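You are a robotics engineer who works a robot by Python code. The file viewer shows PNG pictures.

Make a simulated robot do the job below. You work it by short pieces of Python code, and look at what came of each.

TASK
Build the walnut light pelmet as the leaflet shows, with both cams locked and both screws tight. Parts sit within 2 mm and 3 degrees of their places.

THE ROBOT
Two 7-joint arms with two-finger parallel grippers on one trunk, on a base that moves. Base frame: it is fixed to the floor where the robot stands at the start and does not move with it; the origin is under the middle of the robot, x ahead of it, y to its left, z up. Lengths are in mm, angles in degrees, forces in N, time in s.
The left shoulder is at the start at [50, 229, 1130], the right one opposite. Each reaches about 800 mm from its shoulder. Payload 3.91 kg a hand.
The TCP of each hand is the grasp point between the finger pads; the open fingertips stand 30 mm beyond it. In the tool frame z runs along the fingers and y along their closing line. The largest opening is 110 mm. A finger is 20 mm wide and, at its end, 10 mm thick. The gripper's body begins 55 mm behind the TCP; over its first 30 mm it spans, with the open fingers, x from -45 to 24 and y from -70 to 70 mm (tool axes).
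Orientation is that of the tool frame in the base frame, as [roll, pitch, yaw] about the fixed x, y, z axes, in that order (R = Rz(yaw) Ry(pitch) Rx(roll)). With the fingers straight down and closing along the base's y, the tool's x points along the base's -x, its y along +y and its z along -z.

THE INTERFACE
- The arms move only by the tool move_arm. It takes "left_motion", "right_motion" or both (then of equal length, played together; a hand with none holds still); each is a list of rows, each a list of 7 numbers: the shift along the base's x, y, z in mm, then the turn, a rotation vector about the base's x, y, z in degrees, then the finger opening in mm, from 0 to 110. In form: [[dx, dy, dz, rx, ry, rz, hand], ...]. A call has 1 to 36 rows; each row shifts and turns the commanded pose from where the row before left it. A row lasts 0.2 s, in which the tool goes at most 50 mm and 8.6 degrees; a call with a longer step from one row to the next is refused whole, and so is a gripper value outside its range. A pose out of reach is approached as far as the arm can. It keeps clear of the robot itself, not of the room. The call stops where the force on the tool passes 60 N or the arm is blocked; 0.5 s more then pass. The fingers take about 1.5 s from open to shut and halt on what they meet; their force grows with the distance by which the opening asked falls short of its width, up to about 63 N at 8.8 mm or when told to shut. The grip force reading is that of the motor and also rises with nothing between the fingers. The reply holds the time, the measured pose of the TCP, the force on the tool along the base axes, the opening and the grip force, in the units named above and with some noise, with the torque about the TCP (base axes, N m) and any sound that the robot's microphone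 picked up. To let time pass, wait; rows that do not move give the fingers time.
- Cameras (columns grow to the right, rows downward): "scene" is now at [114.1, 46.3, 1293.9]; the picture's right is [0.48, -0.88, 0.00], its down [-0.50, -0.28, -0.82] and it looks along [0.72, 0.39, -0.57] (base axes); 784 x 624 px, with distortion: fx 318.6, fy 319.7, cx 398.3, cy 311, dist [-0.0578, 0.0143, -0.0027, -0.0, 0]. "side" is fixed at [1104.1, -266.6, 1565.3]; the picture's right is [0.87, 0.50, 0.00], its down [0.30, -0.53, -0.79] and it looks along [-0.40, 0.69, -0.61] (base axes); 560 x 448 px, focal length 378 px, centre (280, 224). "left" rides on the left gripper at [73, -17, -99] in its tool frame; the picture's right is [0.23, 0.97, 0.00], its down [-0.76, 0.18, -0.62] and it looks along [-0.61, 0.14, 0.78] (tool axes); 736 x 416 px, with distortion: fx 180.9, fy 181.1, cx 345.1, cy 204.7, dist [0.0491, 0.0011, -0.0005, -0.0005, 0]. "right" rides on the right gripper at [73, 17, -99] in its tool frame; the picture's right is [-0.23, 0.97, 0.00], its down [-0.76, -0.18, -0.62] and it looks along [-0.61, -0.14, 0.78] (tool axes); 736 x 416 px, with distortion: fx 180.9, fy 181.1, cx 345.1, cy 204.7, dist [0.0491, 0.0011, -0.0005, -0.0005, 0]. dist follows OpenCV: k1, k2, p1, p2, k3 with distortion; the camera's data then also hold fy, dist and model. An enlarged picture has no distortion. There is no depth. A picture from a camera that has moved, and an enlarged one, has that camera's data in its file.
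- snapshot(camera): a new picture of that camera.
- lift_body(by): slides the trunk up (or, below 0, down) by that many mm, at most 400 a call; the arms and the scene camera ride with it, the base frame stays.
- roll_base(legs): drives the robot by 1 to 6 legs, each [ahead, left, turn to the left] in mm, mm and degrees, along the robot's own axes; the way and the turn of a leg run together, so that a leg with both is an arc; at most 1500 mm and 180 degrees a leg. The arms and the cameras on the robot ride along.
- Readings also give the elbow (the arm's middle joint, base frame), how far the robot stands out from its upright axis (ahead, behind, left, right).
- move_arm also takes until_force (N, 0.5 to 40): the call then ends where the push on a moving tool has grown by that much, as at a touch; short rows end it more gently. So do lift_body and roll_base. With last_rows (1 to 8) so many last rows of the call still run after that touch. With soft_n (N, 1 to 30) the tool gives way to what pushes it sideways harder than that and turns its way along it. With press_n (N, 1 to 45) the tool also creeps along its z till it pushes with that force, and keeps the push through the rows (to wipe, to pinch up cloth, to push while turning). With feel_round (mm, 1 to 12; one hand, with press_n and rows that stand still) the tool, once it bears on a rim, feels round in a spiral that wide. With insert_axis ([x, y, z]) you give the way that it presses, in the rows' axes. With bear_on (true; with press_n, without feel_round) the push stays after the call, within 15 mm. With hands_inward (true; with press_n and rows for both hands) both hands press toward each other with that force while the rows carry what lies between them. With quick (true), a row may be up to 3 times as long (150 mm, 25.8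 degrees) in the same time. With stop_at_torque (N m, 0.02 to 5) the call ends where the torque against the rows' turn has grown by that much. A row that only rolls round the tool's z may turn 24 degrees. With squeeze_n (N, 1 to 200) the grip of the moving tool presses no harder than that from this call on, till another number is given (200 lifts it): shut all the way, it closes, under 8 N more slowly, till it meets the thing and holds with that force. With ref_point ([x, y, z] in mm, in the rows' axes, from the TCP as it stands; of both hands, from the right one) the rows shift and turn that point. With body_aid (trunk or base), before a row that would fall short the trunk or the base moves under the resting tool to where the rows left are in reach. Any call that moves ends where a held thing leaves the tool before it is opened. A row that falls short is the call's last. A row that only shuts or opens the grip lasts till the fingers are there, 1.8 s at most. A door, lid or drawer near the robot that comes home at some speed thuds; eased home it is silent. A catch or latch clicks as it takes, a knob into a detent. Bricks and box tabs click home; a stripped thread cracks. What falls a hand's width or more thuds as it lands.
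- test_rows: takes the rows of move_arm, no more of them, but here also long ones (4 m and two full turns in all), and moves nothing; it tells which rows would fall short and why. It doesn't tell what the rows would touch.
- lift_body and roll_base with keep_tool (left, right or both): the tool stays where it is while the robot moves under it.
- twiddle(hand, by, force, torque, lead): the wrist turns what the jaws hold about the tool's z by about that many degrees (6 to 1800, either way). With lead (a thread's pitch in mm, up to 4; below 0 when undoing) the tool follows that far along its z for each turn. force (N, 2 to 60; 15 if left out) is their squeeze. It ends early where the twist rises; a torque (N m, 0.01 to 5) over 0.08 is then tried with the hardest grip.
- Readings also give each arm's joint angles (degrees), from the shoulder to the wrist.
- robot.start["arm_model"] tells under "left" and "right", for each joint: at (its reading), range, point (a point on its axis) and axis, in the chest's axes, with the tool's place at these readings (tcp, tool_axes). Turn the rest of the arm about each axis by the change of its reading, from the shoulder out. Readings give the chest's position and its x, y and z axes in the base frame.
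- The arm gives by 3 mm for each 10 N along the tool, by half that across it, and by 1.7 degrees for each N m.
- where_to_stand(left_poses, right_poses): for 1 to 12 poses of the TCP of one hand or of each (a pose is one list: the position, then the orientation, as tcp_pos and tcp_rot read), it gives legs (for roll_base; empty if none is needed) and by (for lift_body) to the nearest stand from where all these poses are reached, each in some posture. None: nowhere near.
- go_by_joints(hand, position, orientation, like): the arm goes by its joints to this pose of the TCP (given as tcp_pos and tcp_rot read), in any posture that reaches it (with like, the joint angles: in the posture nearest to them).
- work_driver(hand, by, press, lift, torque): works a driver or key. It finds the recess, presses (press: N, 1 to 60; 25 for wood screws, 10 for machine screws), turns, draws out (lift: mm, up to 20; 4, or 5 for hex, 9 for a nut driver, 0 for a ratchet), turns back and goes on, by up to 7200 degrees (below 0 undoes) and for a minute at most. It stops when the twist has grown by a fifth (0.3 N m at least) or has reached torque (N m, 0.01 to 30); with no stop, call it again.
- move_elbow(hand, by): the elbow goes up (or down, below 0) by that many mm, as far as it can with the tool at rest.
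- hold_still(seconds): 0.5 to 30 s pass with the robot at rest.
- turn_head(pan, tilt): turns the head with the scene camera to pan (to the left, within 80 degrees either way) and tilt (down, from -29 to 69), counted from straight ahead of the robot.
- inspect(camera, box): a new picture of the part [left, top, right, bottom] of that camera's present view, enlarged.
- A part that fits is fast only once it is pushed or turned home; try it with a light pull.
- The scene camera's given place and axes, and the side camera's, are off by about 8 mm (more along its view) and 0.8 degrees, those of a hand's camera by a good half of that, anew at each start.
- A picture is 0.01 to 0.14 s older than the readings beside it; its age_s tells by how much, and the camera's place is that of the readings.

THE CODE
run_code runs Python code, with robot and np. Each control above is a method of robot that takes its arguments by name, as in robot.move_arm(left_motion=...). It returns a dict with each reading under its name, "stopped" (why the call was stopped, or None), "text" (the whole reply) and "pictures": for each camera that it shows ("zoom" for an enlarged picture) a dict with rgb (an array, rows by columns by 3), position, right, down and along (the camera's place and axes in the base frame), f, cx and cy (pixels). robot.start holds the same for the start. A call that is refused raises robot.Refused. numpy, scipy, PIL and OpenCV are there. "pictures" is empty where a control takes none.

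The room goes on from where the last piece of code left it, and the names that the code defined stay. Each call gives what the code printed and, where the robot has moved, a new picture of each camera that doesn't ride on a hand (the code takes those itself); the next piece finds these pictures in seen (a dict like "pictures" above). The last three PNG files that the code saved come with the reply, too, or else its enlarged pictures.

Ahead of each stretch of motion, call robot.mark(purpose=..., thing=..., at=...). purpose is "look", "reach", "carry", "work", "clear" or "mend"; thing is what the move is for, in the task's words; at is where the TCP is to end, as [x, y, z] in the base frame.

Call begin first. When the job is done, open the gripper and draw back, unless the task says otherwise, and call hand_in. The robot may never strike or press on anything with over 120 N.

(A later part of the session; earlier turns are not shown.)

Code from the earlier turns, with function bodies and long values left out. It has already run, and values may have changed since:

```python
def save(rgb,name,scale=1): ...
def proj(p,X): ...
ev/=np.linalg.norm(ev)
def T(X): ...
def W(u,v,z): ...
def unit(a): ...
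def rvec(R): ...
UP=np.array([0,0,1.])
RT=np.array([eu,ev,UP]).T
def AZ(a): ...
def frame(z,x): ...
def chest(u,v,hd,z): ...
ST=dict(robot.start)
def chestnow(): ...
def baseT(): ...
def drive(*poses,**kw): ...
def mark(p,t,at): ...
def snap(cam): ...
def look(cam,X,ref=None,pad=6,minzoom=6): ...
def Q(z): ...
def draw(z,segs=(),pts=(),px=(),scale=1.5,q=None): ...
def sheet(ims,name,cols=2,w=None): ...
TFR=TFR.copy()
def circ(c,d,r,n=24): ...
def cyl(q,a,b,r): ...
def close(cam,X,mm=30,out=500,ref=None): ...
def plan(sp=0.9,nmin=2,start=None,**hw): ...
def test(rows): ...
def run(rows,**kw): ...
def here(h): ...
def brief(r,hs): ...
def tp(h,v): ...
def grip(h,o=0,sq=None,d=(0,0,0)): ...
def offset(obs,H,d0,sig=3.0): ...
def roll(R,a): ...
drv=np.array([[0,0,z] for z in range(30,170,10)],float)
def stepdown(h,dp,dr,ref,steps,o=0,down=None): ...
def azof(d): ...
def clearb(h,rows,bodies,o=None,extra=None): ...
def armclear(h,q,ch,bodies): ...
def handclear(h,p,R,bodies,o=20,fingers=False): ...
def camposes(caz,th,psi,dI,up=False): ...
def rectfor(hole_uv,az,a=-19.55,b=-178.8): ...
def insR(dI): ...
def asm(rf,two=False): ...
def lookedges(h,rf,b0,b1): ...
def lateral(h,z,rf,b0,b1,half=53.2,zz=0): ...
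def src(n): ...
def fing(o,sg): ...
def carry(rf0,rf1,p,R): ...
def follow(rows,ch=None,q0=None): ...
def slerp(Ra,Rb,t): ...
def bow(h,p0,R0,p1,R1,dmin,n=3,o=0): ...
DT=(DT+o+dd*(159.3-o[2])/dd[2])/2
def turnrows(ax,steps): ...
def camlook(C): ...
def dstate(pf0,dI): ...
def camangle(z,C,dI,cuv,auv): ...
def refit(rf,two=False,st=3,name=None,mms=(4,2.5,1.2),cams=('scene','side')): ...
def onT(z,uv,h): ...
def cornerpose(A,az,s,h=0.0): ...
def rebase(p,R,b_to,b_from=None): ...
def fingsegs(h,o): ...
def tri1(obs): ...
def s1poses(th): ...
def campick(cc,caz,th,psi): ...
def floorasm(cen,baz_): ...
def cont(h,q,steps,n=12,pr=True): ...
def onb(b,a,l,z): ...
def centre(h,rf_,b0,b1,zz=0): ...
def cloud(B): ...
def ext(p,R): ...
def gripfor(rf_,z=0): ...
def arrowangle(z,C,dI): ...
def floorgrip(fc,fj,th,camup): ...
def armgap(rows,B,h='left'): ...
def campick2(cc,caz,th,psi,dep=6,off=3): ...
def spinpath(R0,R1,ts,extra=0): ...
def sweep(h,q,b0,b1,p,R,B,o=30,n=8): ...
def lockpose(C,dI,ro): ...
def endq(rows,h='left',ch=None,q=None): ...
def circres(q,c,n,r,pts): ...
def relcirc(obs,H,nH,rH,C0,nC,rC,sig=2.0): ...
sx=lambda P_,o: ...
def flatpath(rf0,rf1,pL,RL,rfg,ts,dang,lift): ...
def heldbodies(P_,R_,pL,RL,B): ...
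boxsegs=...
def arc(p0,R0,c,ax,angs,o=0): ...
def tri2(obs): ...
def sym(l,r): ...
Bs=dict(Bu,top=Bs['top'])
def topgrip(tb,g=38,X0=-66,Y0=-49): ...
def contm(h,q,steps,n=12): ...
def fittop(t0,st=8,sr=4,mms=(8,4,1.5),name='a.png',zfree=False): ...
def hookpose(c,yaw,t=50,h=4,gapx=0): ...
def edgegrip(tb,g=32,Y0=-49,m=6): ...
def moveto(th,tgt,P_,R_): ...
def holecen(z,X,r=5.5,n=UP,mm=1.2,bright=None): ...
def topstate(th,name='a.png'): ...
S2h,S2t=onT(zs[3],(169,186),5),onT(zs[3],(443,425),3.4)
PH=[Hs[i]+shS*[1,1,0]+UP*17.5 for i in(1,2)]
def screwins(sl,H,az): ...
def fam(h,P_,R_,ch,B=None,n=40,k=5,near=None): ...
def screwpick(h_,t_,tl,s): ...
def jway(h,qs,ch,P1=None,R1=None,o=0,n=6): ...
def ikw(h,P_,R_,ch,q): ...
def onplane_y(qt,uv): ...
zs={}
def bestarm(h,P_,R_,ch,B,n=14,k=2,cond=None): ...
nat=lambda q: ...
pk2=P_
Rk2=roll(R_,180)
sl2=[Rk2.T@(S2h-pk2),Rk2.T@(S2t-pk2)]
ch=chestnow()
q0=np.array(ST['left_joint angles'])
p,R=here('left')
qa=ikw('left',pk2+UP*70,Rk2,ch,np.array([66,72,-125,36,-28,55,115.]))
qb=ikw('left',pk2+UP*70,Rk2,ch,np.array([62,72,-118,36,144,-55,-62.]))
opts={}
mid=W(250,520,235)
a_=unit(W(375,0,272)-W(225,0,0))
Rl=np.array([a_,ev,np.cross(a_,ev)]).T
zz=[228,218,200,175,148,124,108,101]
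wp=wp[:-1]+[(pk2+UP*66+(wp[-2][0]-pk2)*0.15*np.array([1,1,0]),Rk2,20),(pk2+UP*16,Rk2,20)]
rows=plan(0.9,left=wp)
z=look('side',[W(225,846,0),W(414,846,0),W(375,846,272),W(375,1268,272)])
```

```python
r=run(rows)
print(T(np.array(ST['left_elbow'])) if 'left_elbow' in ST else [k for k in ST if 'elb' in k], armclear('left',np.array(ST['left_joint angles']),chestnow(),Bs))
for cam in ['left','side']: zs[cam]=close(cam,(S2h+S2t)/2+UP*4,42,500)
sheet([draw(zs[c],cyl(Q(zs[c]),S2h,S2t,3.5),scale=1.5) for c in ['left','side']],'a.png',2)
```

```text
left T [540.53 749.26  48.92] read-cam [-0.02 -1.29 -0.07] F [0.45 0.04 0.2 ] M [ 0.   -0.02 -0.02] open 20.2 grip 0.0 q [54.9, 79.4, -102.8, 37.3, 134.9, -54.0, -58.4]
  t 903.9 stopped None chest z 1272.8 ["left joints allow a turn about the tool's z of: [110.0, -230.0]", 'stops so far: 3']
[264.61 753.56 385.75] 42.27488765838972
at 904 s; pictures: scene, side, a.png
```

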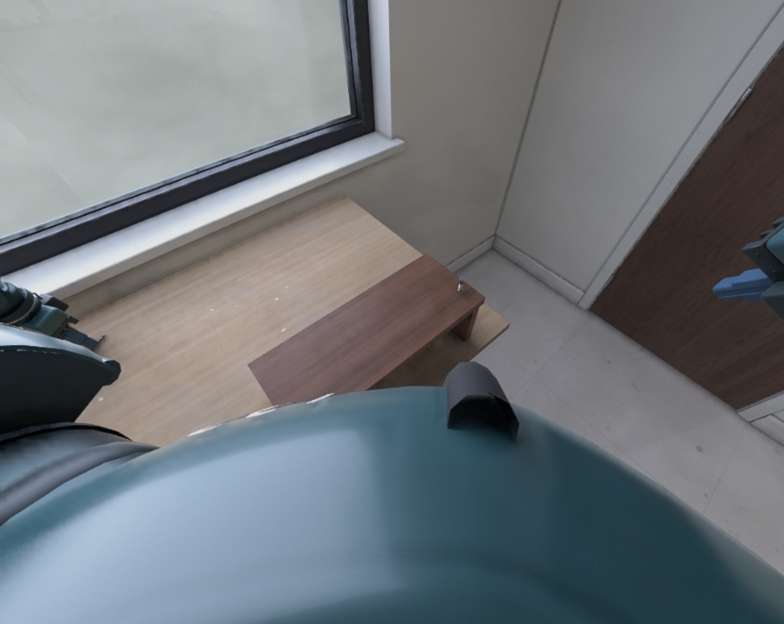

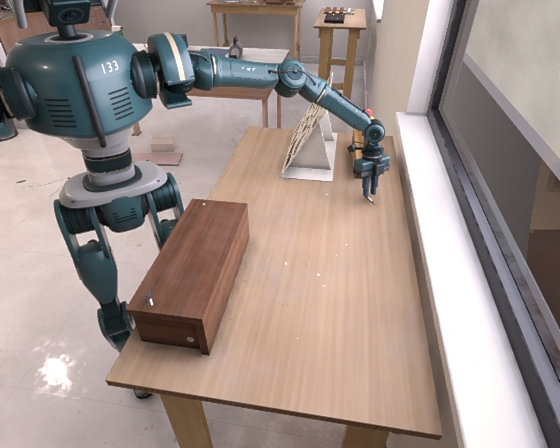

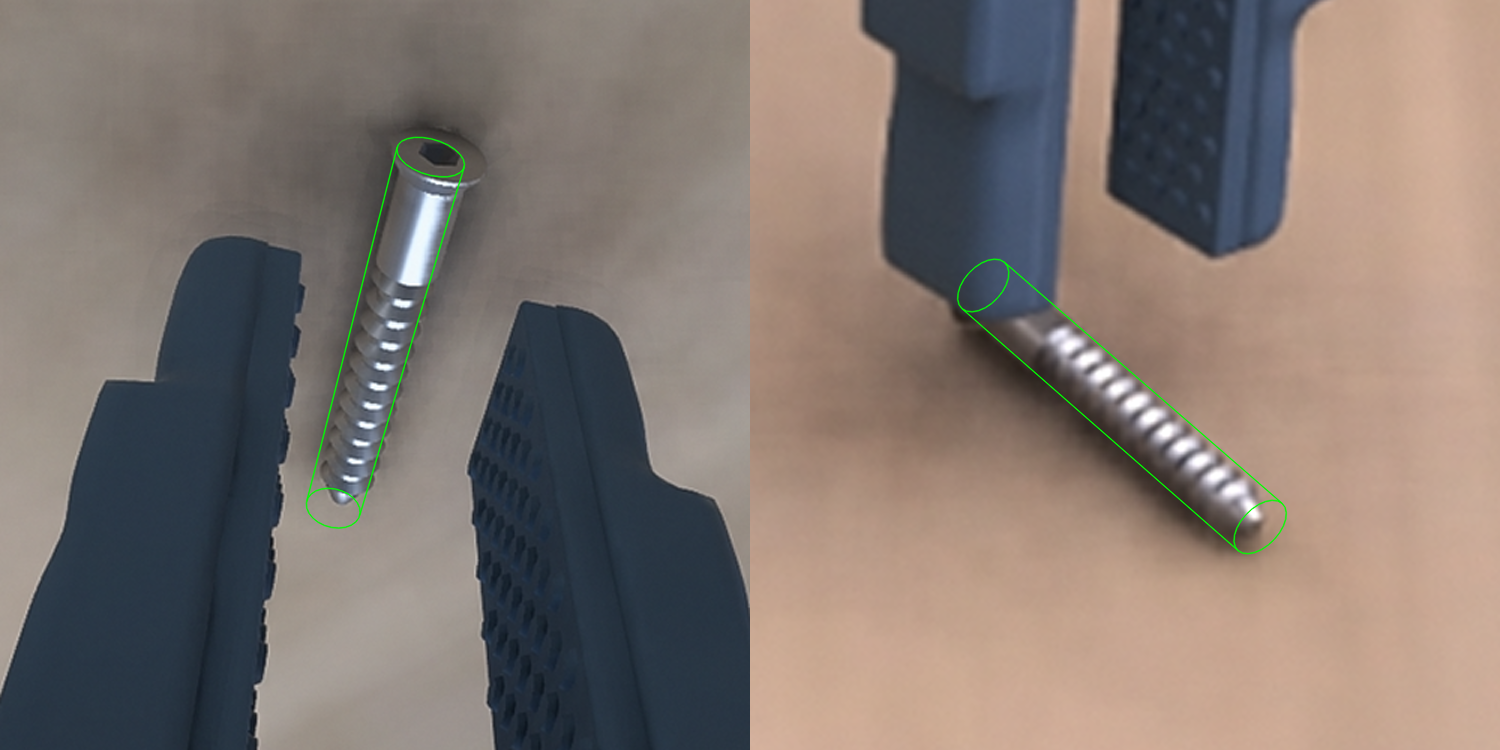

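```python
z=zs['left']; p,R=here('left')
h_=onT(z,(439/1.5,154/1.5),5.0); t_=onT(z,(341/1.5,501/1.5),3.4); print(T(h_),T(t_),np.linalg.norm(h_-t_))
P_,R_,sl=screwpick(h_,t_,7,5.6); R_=roll(R_,180); print(T(P_)-T(p),RT.T@rvec(R_@R.T))
rows=stepdown('left',P_-p,rvec(R_@R.T),p,[5,5,4,2.5,1.5,1,1,1],o=20)
r=run(rows,until_force=2.5)
for cam in ['left','side']: zs[cam]=close(cam,(h_+t_)/2+UP*3,36,500)
sheet([draw(zs[c],scale=1.5) for c in ['left','side']],'a.png',2)
```

```text
[534.5  759.72   5.  ] [563.42 718.72   3.4 ] 50.1968642891272
[  0.81   0.76 -17.93] [0.12 0.1  0.08]
  left T [541.74 751.24  30.79] read-cam [ 0.82 -1.83 -0.74] F [ 0.15 -0.17  0.3 ] M [ 0.02 -0.01  0.  ] open 20.2 grip 0.1 q [50.2, 75.4, -101.6, 31.0, 139.7, -54.2, -61.9]
  t 906.0 stopped stopped in row 8 (left hand): the force on the tool changed by as much as was asked; the commanded pose now lies on the row's line, as far along as the tool got chest z 1272.8 ["left joints allow a turn about the tool's z of: [110.0, -240.0]", 'stops so far: 3', "stopped in row 8 (left hand): the force on the tool changed by as much as was asked; the commanded pose now lies on the row's line, as far along as the tool got"]
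at 906 s; pictures: scene, side, a.png
```

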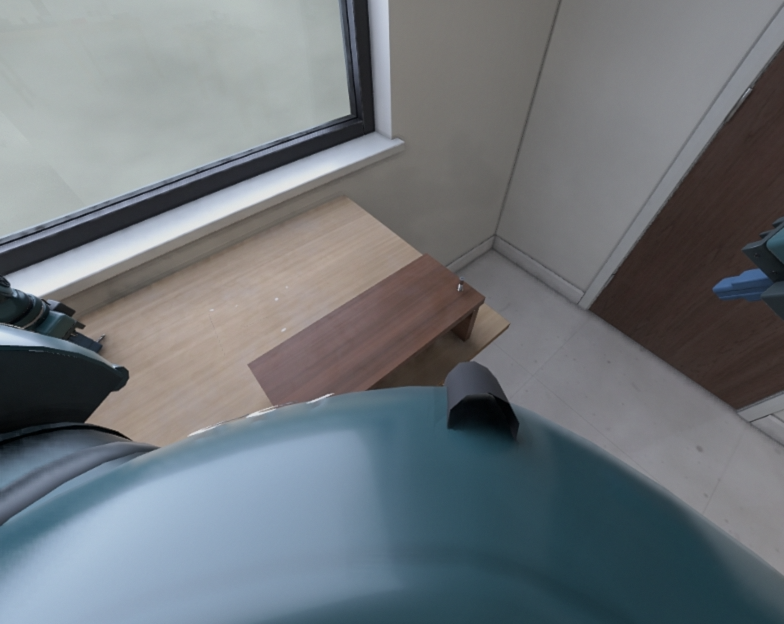

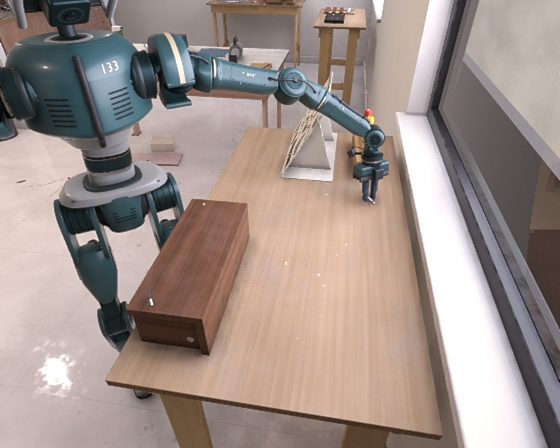

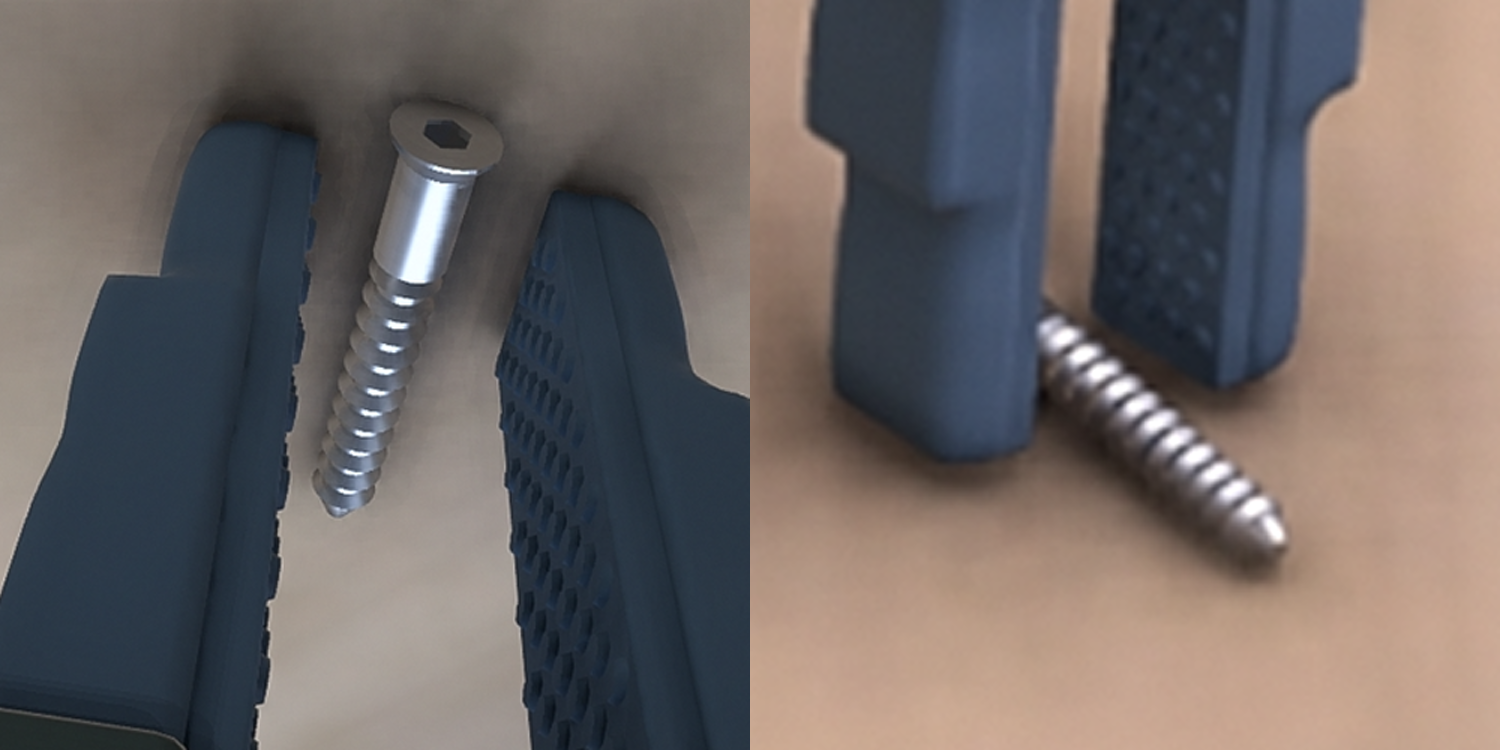

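```python
z=zs['left']; p,R=here('left')
h2=onT(z,(447/1.5,135/1.5),5.0); t2=onT(z,(337/1.5,513/1.5),3.4); print(R.T@(h2-p),R.T@(t2-p),np.linalg.norm(h2-t2))
slb=[R.T@(h2-p),R.T@(t2-p)]
r=grip('left',0,45)
for cam in ['left','side']: zs[cam]=close(cam,(h_+t_)/2+UP*3,36,500)
sheet([draw(zs[c],scale=1.5) for c in ['left','side']],'a.png',2)
```

```text
[15.14 -0.42 24.09] [-34.36  -0.41  31.94] 50.12061333125796
  left T [542.63 750.44  30.07] read-cam [-0.07 -1.34 -0.02] F [ 0.95 -0.05  1.9 ] M [ 0.02 -0.03  0.01] open 5.3 grip 49.6 q [50.3, 75.0, -101.6, 30.5, 139.3, -54.6, -61.8]
  t 907.0 stopped None chest z 1272.8 ['left_mean force: [0.03, 0.26, 0.78]', 'right_mean force: [0.32, 0.05, 0.07]', "left joints allow a turn about the tool's z of: [110.0, -240.0]", 'stops so far: 3']
at 907 s; pictures: scene, side, a.png
```

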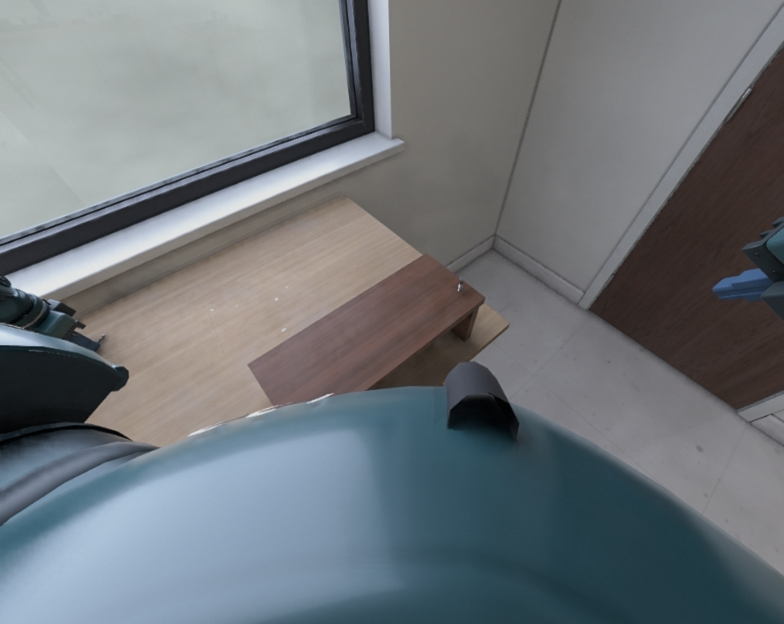

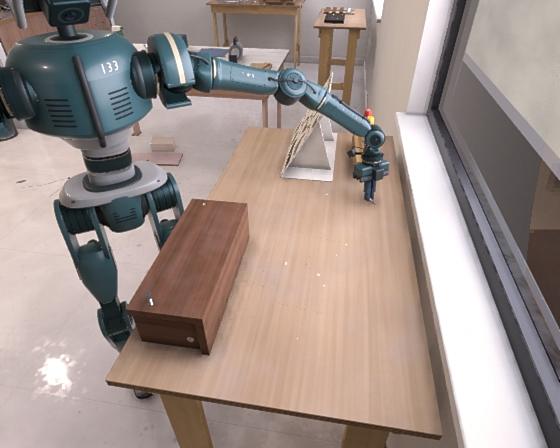

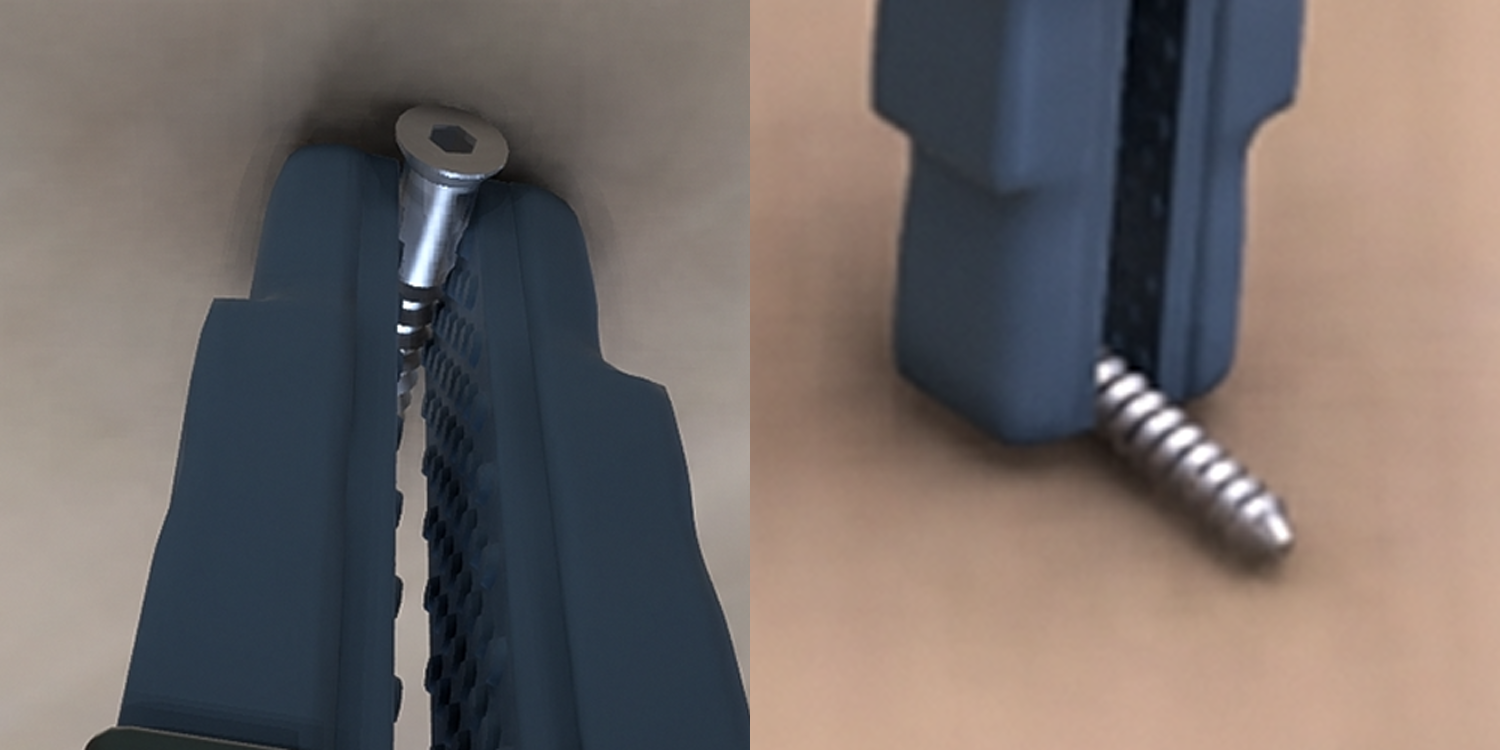

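```python
sl2=[slb[0]*[1,0,1],slb[1]*[1,0,1]]
b3=(-226,735,-38); ch3=chest(*b3,1272.8); ch=chestnow(); q0=np.array(ST['left_joint angles']); p,R=here('left')
pI2,RI2=screwins(sl2,PH[0],-80)
pp,Rp=rebase(pI2+UP*48,RI2,b3); print(T(pp))
qa=ikw('left',p+UP*60,R,ch,q0)
qb=ikw('left',pp,Rp,ch,np.array([60,35,-105,121,-40,-45,-85.]))
wp=[(p+UP*35,R,0)]+jway('left',[qa,qb],ch,pp,Rp,n=8)
for w in wp: print(np.round(T(w[0])),np.round(RT.T@w[1][:,2],2))
rows=plan(0.9,left=wp); test(rows); follow(rows)
scr=np.array([sl2[0]+(sl2[1]-sl2[0])*t for t in np.linspace(0,1,6)])
clearb('left',rows,Bs,6,scr); armgap(rows,Bs)
```

```text
[ -1.61 209.77 211.45]
  ik [65, 85, -104, 44, 125, -58, -53] 0.0
  ik [59, 39, -104, 129, -35, -54, -86] 0.0
[543. 750.  65.] [ 0.07 -0.1  -0.99]
[512. 689.  43.] [ 0.01  0.1  -1.  ]
[485. 623.  12.] [ 0.09  0.23 -0.97]
[455. 544.  -7.] [ 0.27  0.22 -0.94]
[410. 450. -11.] [ 0.43  0.05 -0.9 ]
[338. 352.   5.] [ 0.5  -0.24 -0.83]
[238. 268.  46.] [ 0.41 -0.58 -0.7 ]
[118. 215. 116.] [ 0.2  -0.86 -0.47]
[ -2. 210. 211.] [-0.09 -0.98 -0.16]
test(37 rows): every row is in reach
   left [  52.   77. -102.   33.  137.  -55.  -60.] 0.0 el [268. 746. 373.]
   left [  67.   77. -107.   60.   97.  -57.  -59.] 0.0 el [274. 739. 392.]
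   left [  70.   67. -114.   77.   66.  -54.  -63.] 0.0 el [288. 689. 377.]
   left [  72.   57. -118.   95.   32.  -53.  -65.] 0.0 el [292. 633. 365.]
   left [  72.   46. -119.  113.   -4.  -56.  -67.] 0.0 el [286. 578. 353.]
   left [  73.   35. -118.  129.  -35.  -61.  -74.] 0.0 el [270. 522. 345.]
   left [  73.   35. -118.  129.  -36.  -61.  -74.] 0.0 el [269. 519. 345.]
t7 t30 t28 t22 t15 t8 t1 t-7 t-14 t-14 t-14 t-14 t-14 t-14 t-14 t-14 t-14 t-14 t-14 t-14 t-14 t-14 t-14 t-14 t-11 t-14 f-8 t-8 t-8 t-8 t-8 t-8 t-7 t8 t33 t48 t51
arm [43, 46, 55, 64, 73, 82, 91, 99, 107, 115, 121, 127, 133, 135, 131, 127, 124, 119, 102, 83, 64, 46, 29, 15, 7, 7, 11, 17, 23, 29, 36, 44, 52, 61, 68, 73, 75]
at 907 s; pictures: scene, side
```

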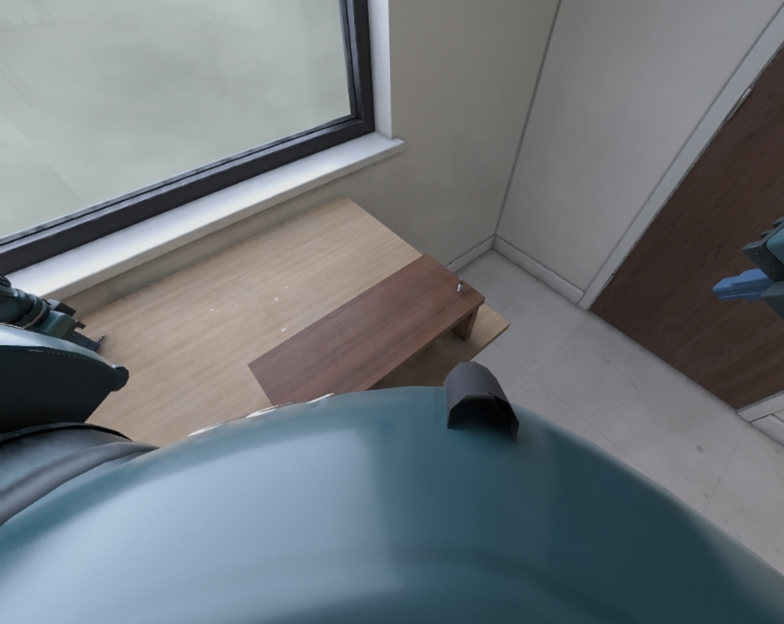

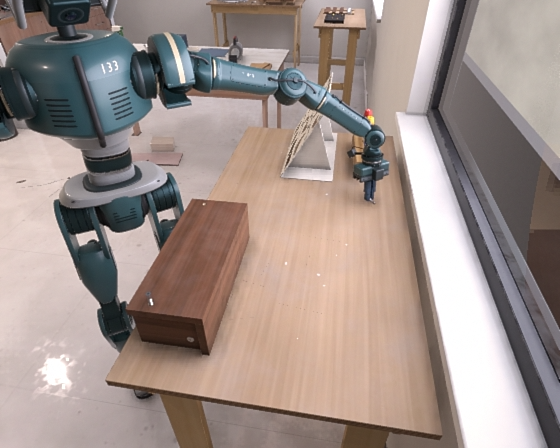

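```python
print(np.linalg.norm(rvec(Rp@R.T)))
xy=[(530,690),(500,600),(450,500),(380,400),(290,315),(190,255),(90,222)]; zz=[100,135,165,190,208,216,215]; ts=[0.1,0.22,0.35,0.48,0.62,0.76,0.89]
wp=[(p+UP*35,R,0)]+[(W(*a,z_),slerp(R,Rp,t),0) for a,z_,t in zip(xy,zz,ts)]+[(pp,Rp,0)]
rows=plan(0.9,left=wp); test(rows); follow(rows)
clearb('left',rows,Bs,6,scr); armgap(rows,Bs)
qe=endq(rows); print(qe.round(), 'at b3',armclear('left',qe,ch3,Bs))
print(contm('left',qe,[((*b3,1272.8),pI2+UP*48,RI2),((*b3,1272.8),pI2-UP*21,RI2)]))
```

```text
151.38495389982765
test(26 rows): every row is in reach
   left [  52.   77. -102.   33.  138.  -55.  -60.] 0.0 el [268. 746. 373.]
   left [  74.   78. -100.   47.  122.  -78.  -20.] 0.0 el [275. 740. 406.]
   left [ 79.  76. -97.  66. 134. -77.  24.] 0.0 el [281. 726. 412.]
   left [ 77.  75. -96.  94. 147. -47.  59.] 0.0 el [283. 720. 407.]
   left [ 65.  64. -95. 121. 155.   6.  76.] 0.0 el [288. 673. 366.]
   left [ 44.  40. -89. 129. 148.  48.  81.] 0.0 el [242. 593. 254.]
   left [ 44.  40. -89. 129. 148.  48.  81.] 0.0 el [242. 593. 254.]
t6 t29 t49 t64 t78 t91 t102 t112 t121 t129 t136 t143 t150 t144 t121 t100 t81 t66 t50 t50 t50 t49 t49 t49 t52 t51
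arm [43, 46, 63, 79, 93, 106, 117, 125, 131, 135, 138, 139, 139, 139, 139, 138, 138, 139, 141, 118, 104, 95, 86, 79, 75, 71]
[ 44.  40. -89. 129. 148.  48.  81.] at b3 69.31471142173692
([[36, 39, -89, 119, 132, 41, 91]], 0.0, 15)
at 907 s; pictures: scene, side
```

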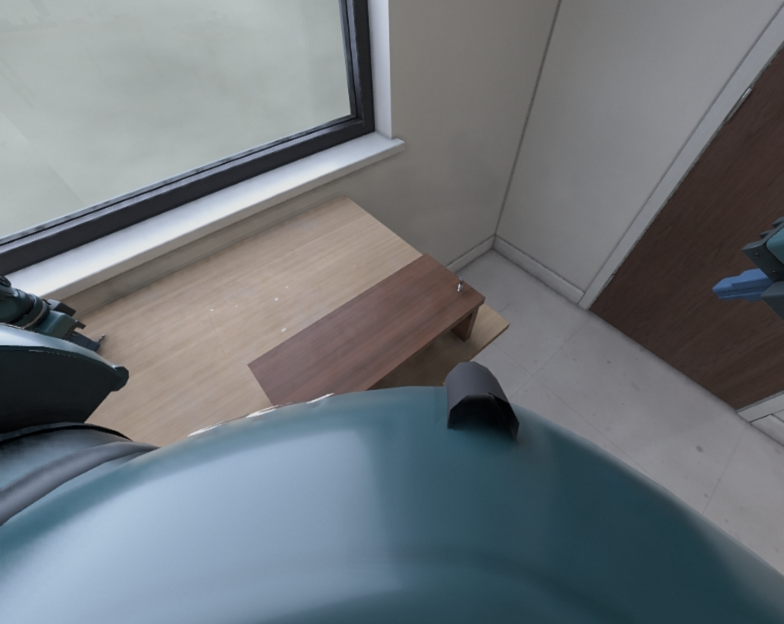

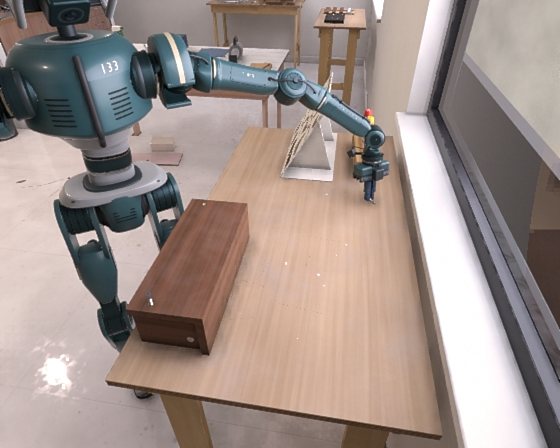

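```python
mark('carry','second screw',pI2-UP*20)
r=run(rows)
qe=np.array(ST['left_joint angles']); b_=baseT()
cl=[armclear('left',qe,chest(*(b_*(1-t)+np.array(b3)*t),1272.8),Bs) for t in np.linspace(0,1,8)]; print(np.round(cl))
if not r['stopped'] and min(cl)>45:
    r=drive(b3); brief(r,['left'])
    tip=tp('left',sl2[1]); print(T(tip))
    for cam in ['side','scene']: zs[cam]=close(cam,PH[0]+UP*45,65,600)
    sheet([draw(zs[c],cyl(Q(zs[c]),tp('left',sl2[0]),tip,3.5)+circ(PH[0],UP,5.5),scale=1.3) for c in ['side','scene']],'a.png',2)
```

```text
left T [ -1.63 209.02 211.29] read-cam [-1.02 -0.85  0.86] F [ 0.08 -0.35  0.  ] M [0.04 0.01 0.02] open 5.7 grip 38.7 q [57.0, 39.2, -101.6, 129.5, 145.7, 53.3, 92.1]
  t 912.6 stopped None chest z 1272.9 ["left joints allow a turn about the tool's z of: [300.0, -120.0]", 'stops so far: 3']
[76. 75. 75. 78. 84. 63. 60. 65.]
drive [[-154.  149.   15.]] -> [-226.09  732.52  -38.37] None
  left T [ 71.23 489.15 211.73] read-cam [-0.28 -1.18 -0.38] F [-0.35 -0.08  0.1 ] M [0.02 0.02 0.  ] open 5.7 grip 39.0 q [57.0, 39.2, -101.6, 129.5, 145.7, 53.2, 92.1]
  t 914.6 stopped None chest z 1273.4 ['stops so far: 3']
[ 75.49 463.53 172.67]
at 915 s; pictures: scene, side, a.png
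```

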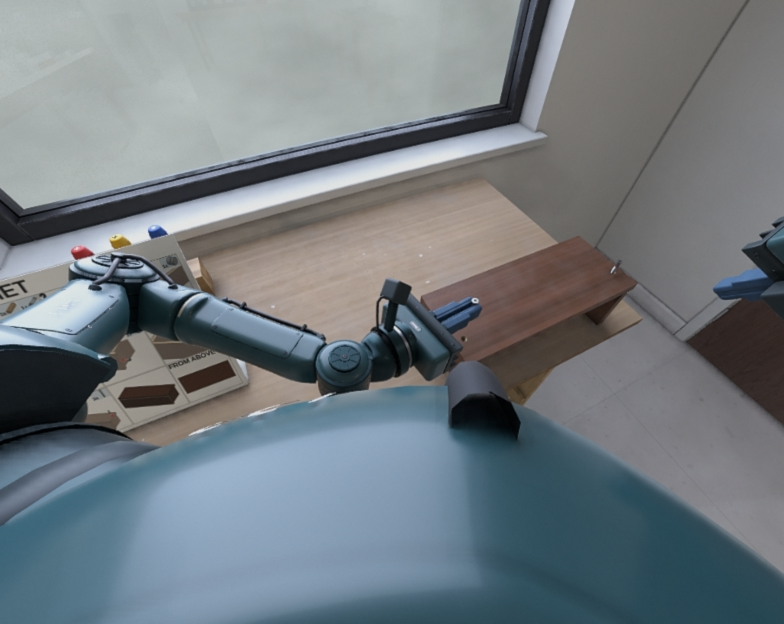

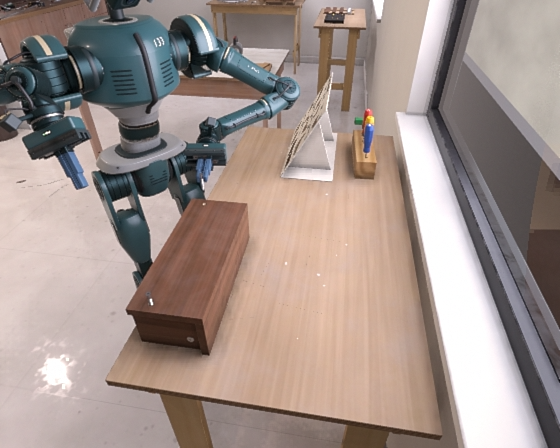

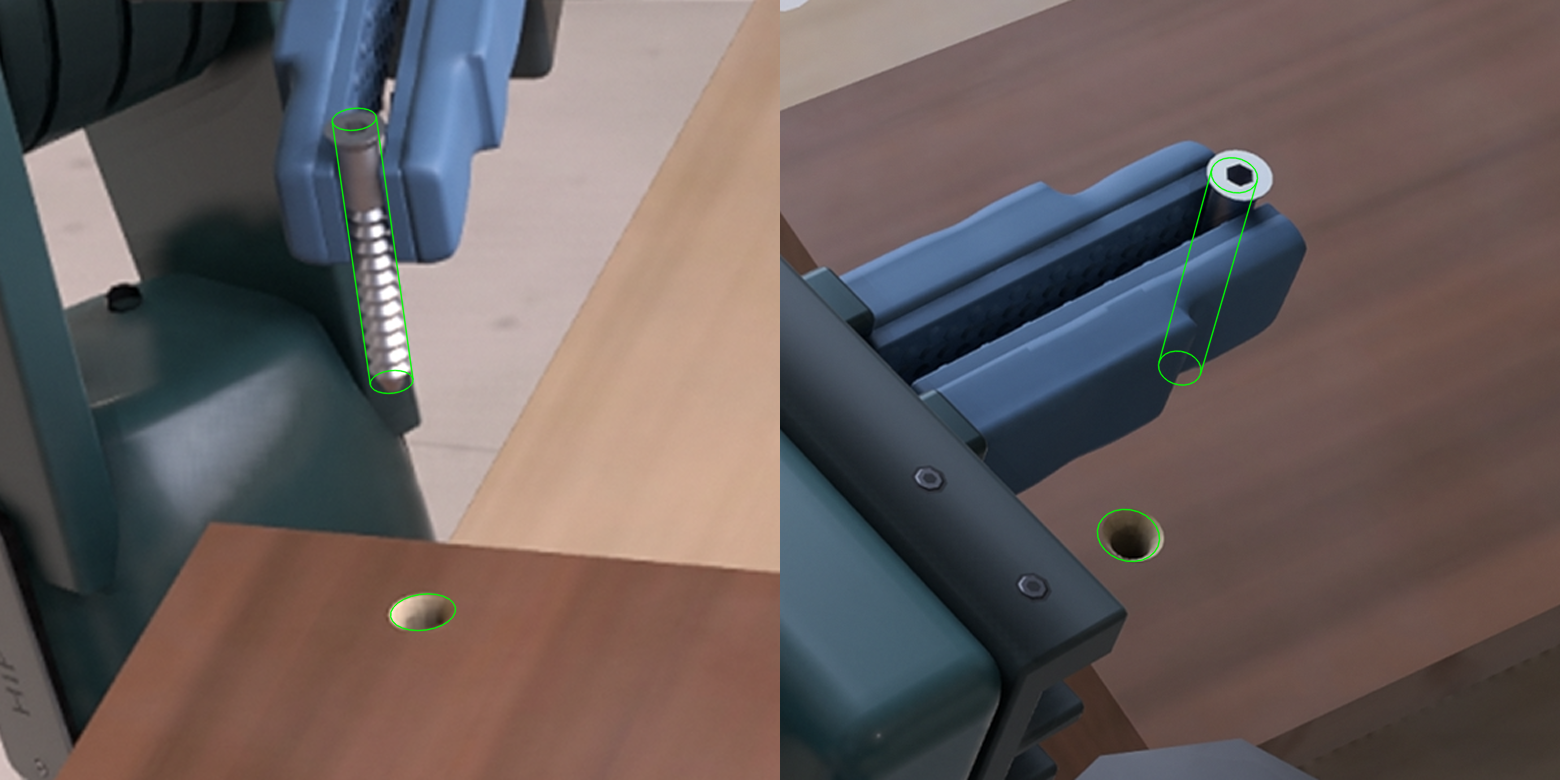

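```python
zS,zC=zs['side'],zs['scene']
hs_=holecen(zS,PH[0])[0]; hc_=holecen(zC,PH[0])[0]; print(hs_*1.3,hc_*1.3)
hd=tp('left',sl2[0])
d=offset([(zS,hs_,(353/1.3,126/1.3)),(zC,hc_,((1239-780)/1.3,175/1.3))],PH[0],PH[0]-hd)
p,R=here('left'); axl=R@unit(sl2[1]-sl2[0]); print('axis',RT.T@axl)
dt=d-axl*50; print('tip to hole',RT.T@dt)
rows=plan(0.6,left=[(p+dt+UP*6,R,0)]); print(np.round(rows['left'],1)); armgap(rows,Bs)
r=run(rows)
tip=tp('left',sl2[1]); print(T(tip))
for cam in ['side','scene']: zs[cam]=close(cam,PH[0]+UP*26,34,600)
sheet([draw(zs[c],scale=1.3) for c in ['side','scene']],'a.png',2)
```

```text
[420.35 612.55] [353.53 534.09]
offset [ -2.13   2.7  -97.35] prior [ -1.78   2.42 -98.27] res [ 0.57 -0.26  0.46  0.32 -0.14  0.05  0.31]
axis [-0.01  0.   -1.  ]
tip to hole [ -1.77   2.52 -47.35]
[[ -1.4   0.9 -22.6   0.    0.    0.    0. ]
 [ -1.2   0.8 -18.8   0.    0.    0.    0. ]]
arm [64, 65]
  left T [ 69.19 492.53 171.14] read-cam [-0.73 -1.56 -1.38] F [ 0.36 -0.46 -0.5 ] M [ 0.01  0.01 -0.01] open 5.7 grip 38.9 q [51.1, 38.5, -102.1, 123.7, 137.2, 50.4, 96.1]
  t 916.0 stopped None chest z 1274.3 ["left joints allow a turn about the tool's z of: [300.0, -130.0]", 'stops so far: 3']
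[ 73.5  466.86 132.11]
at 916 s; pictures: scene, side, a.png
```

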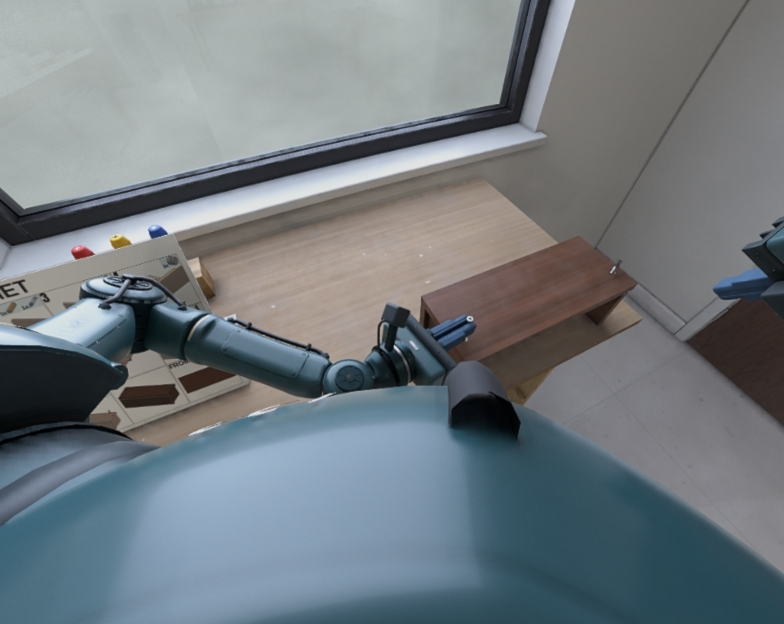

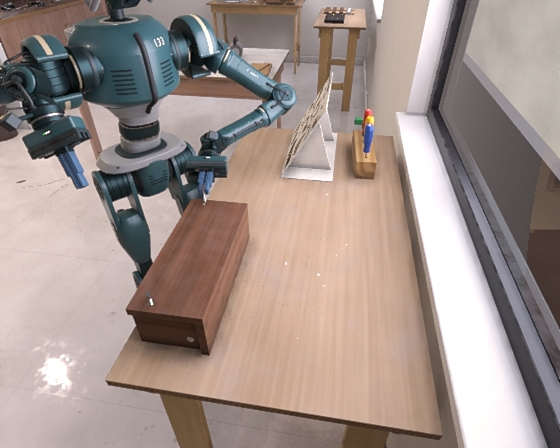

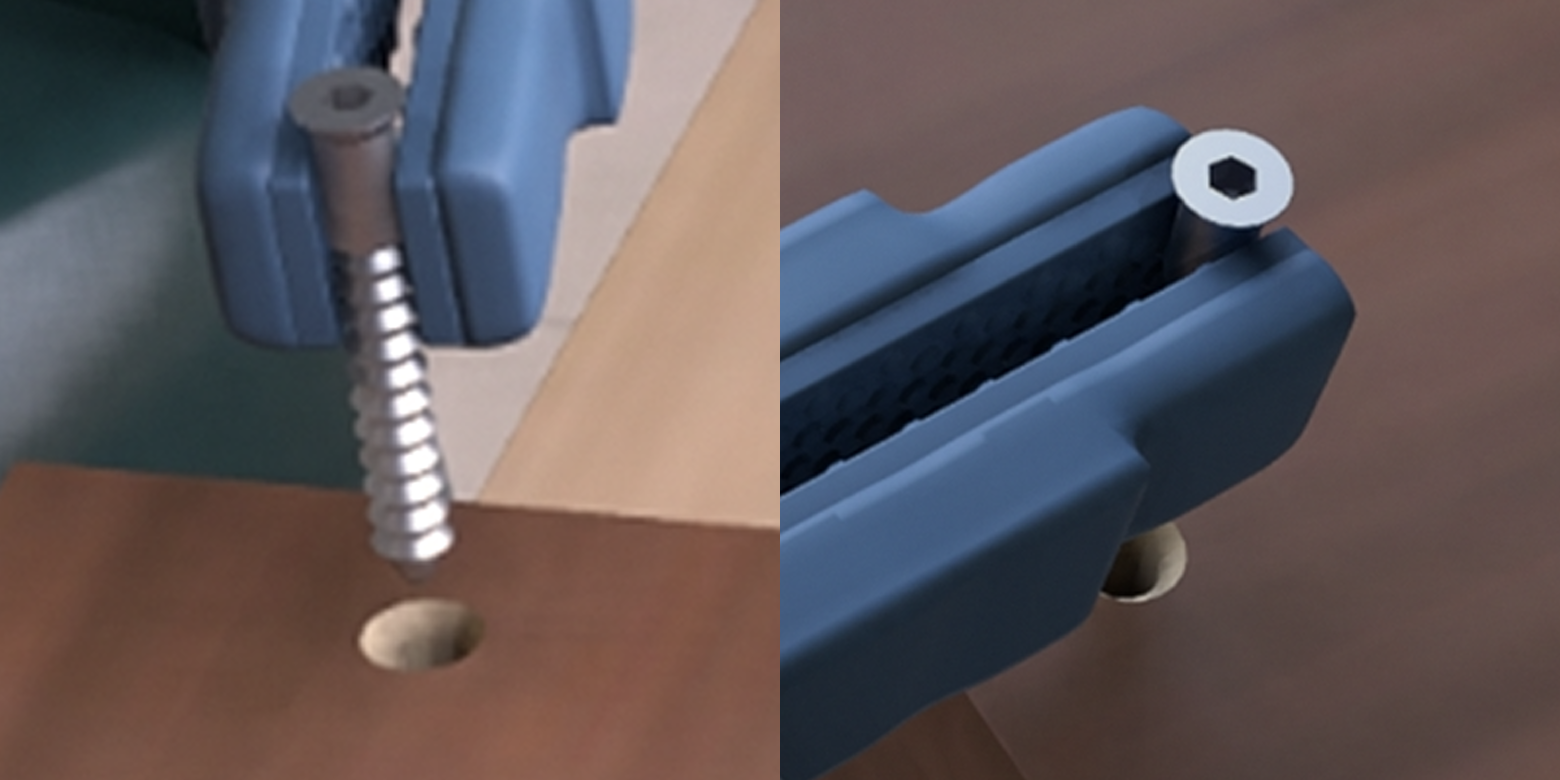

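```python
zS2,zC2=zs['side'],zs['scene']
Xc=holecen(zC,PH[0])[1]; hc2=proj(Q(zC2),Xc); hs2=holecen(zS2,PH[0])[0]; print(hc2*1.3+[780,0],hs2*1.3)
hd=tp('left',sl2[0])
d=offset([(zS2,hs2,(347/1.3,100/1.3)),(zC2,hc2,((1233-780)/1.3,177/1.3))],PH[0],PH[0]-hd)
p,R=here('left'); axl=R@unit(sl2[1]-sl2[0]); dt=d-axl*50; print('tip to hole',RT.T@dt)
dt2=offset([(zS2,hs2,(416/1.3,574/1.3))],PH[0],dt,sig=0.5)
```

```text
[1133.27  548.25] [422.33 635.27]
offset [ -0.74   0.08 -55.96] prior [  0.31  -0.97 -57.72] res [ 1.43 -0.62  1.19  0.84 -0.45  0.2   0.58]
tip to hole [-0.47 -0.04 -5.96]
offset [-0.2  -0.22 -6.36] prior [-0.47 -0.04 -5.96] res [ 0.19  0.35  0.63 -0.12 -0.79]
at 916 s; pictures: none, as the robot has not moved
```

```python
pA=p.copy()
rows=stepdown('left',dt2,np.zeros(3),p,[2,3,4,4,4,4,3,2,2,1.5,1],o=0)
r=run(rows,until_force=5)
p2=here('left')[0]; print('depth',pA[2]-p2[2]-6.3)
for cam in ['side','scene']: zs[cam]=close(cam,PH[0]+UP*14,30,500)
sheet([draw(zs[c],cyl(Q(zs[c]),PH[0],PH[0]+UP*29,3.5),scale=1.3) for c in ['side','scene']],'a.png',2)
```

```text
left T [ 70.19 491.43 143.95] read-cam [-1.06  0.99 -1.  ] F [1.47 2.97 1.  ] M [ 0.06 -0.08  0.02] open 5.7 grip 38.9 q [48.4, 37.4, -103.0, 119.2, 131.7, 49.3, 99.9]
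  t 918.8 stopped stopped in row 11 (left hand): the force on the tool changed by as much as was asked; the commanded pose now lies on the row's line, as far along as the tool got chest z 1274.3 ["left joints allow a turn about the tool's z of: [300.0, -140.0]", 'stops so far: 3', "stopped in row 11 (left hand): the force on the tool changed by as much as was asked; the commanded pose now lies on the row's line, as far along as the tool got"]
depth 20.884140958070088
at 919 s; pictures: scene, side, a.png
```

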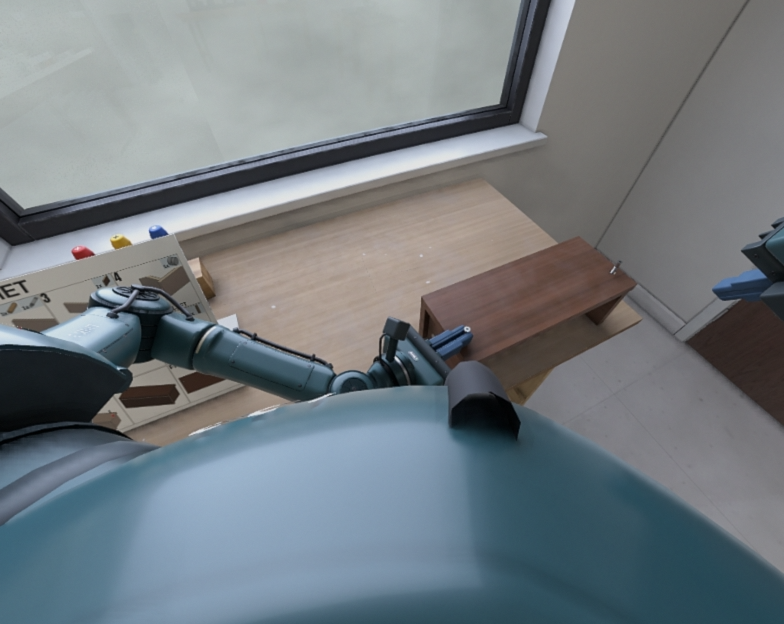

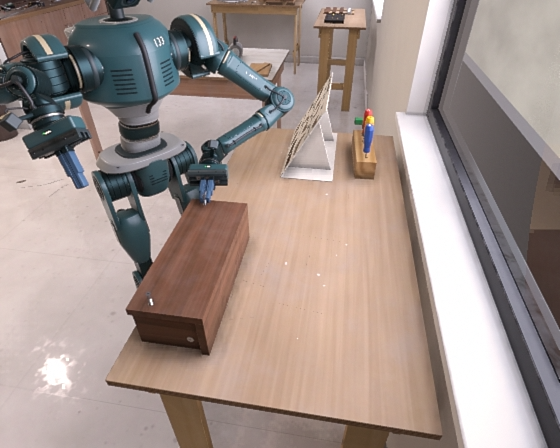

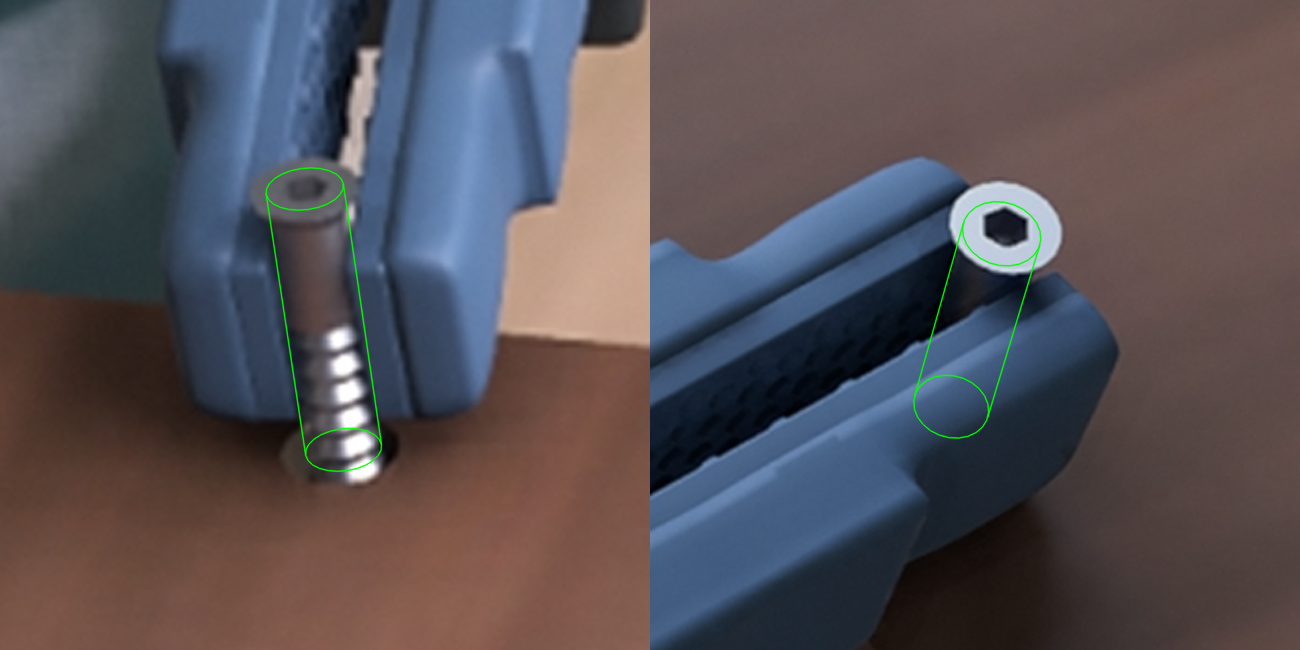

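```python
Bs['scr2']=dict(o=PH[0],R=RT,lo=np.array([-5,-5,0.]),hi=np.array([5,5,29.]))
Hb=W(529.9,918,70)
za=close('side',W(530,918,135),75,700); zb=close('scene',W(530,918,180),45,700)
sheet([draw(za,[(Hb,Hb+UP*126)],scale=1.2),draw(zb,[(Hb,Hb+UP*126)],scale=1.2)],'a.png')
print(DT, drv.shape, drv.min(0), drv.max(0))
```

```text
[ -1.22   0.61 159.2 ] (14, 3) [ 0.  0. 30.] [  0.   0. 160.]
at 919 s; pictures: a.png
```

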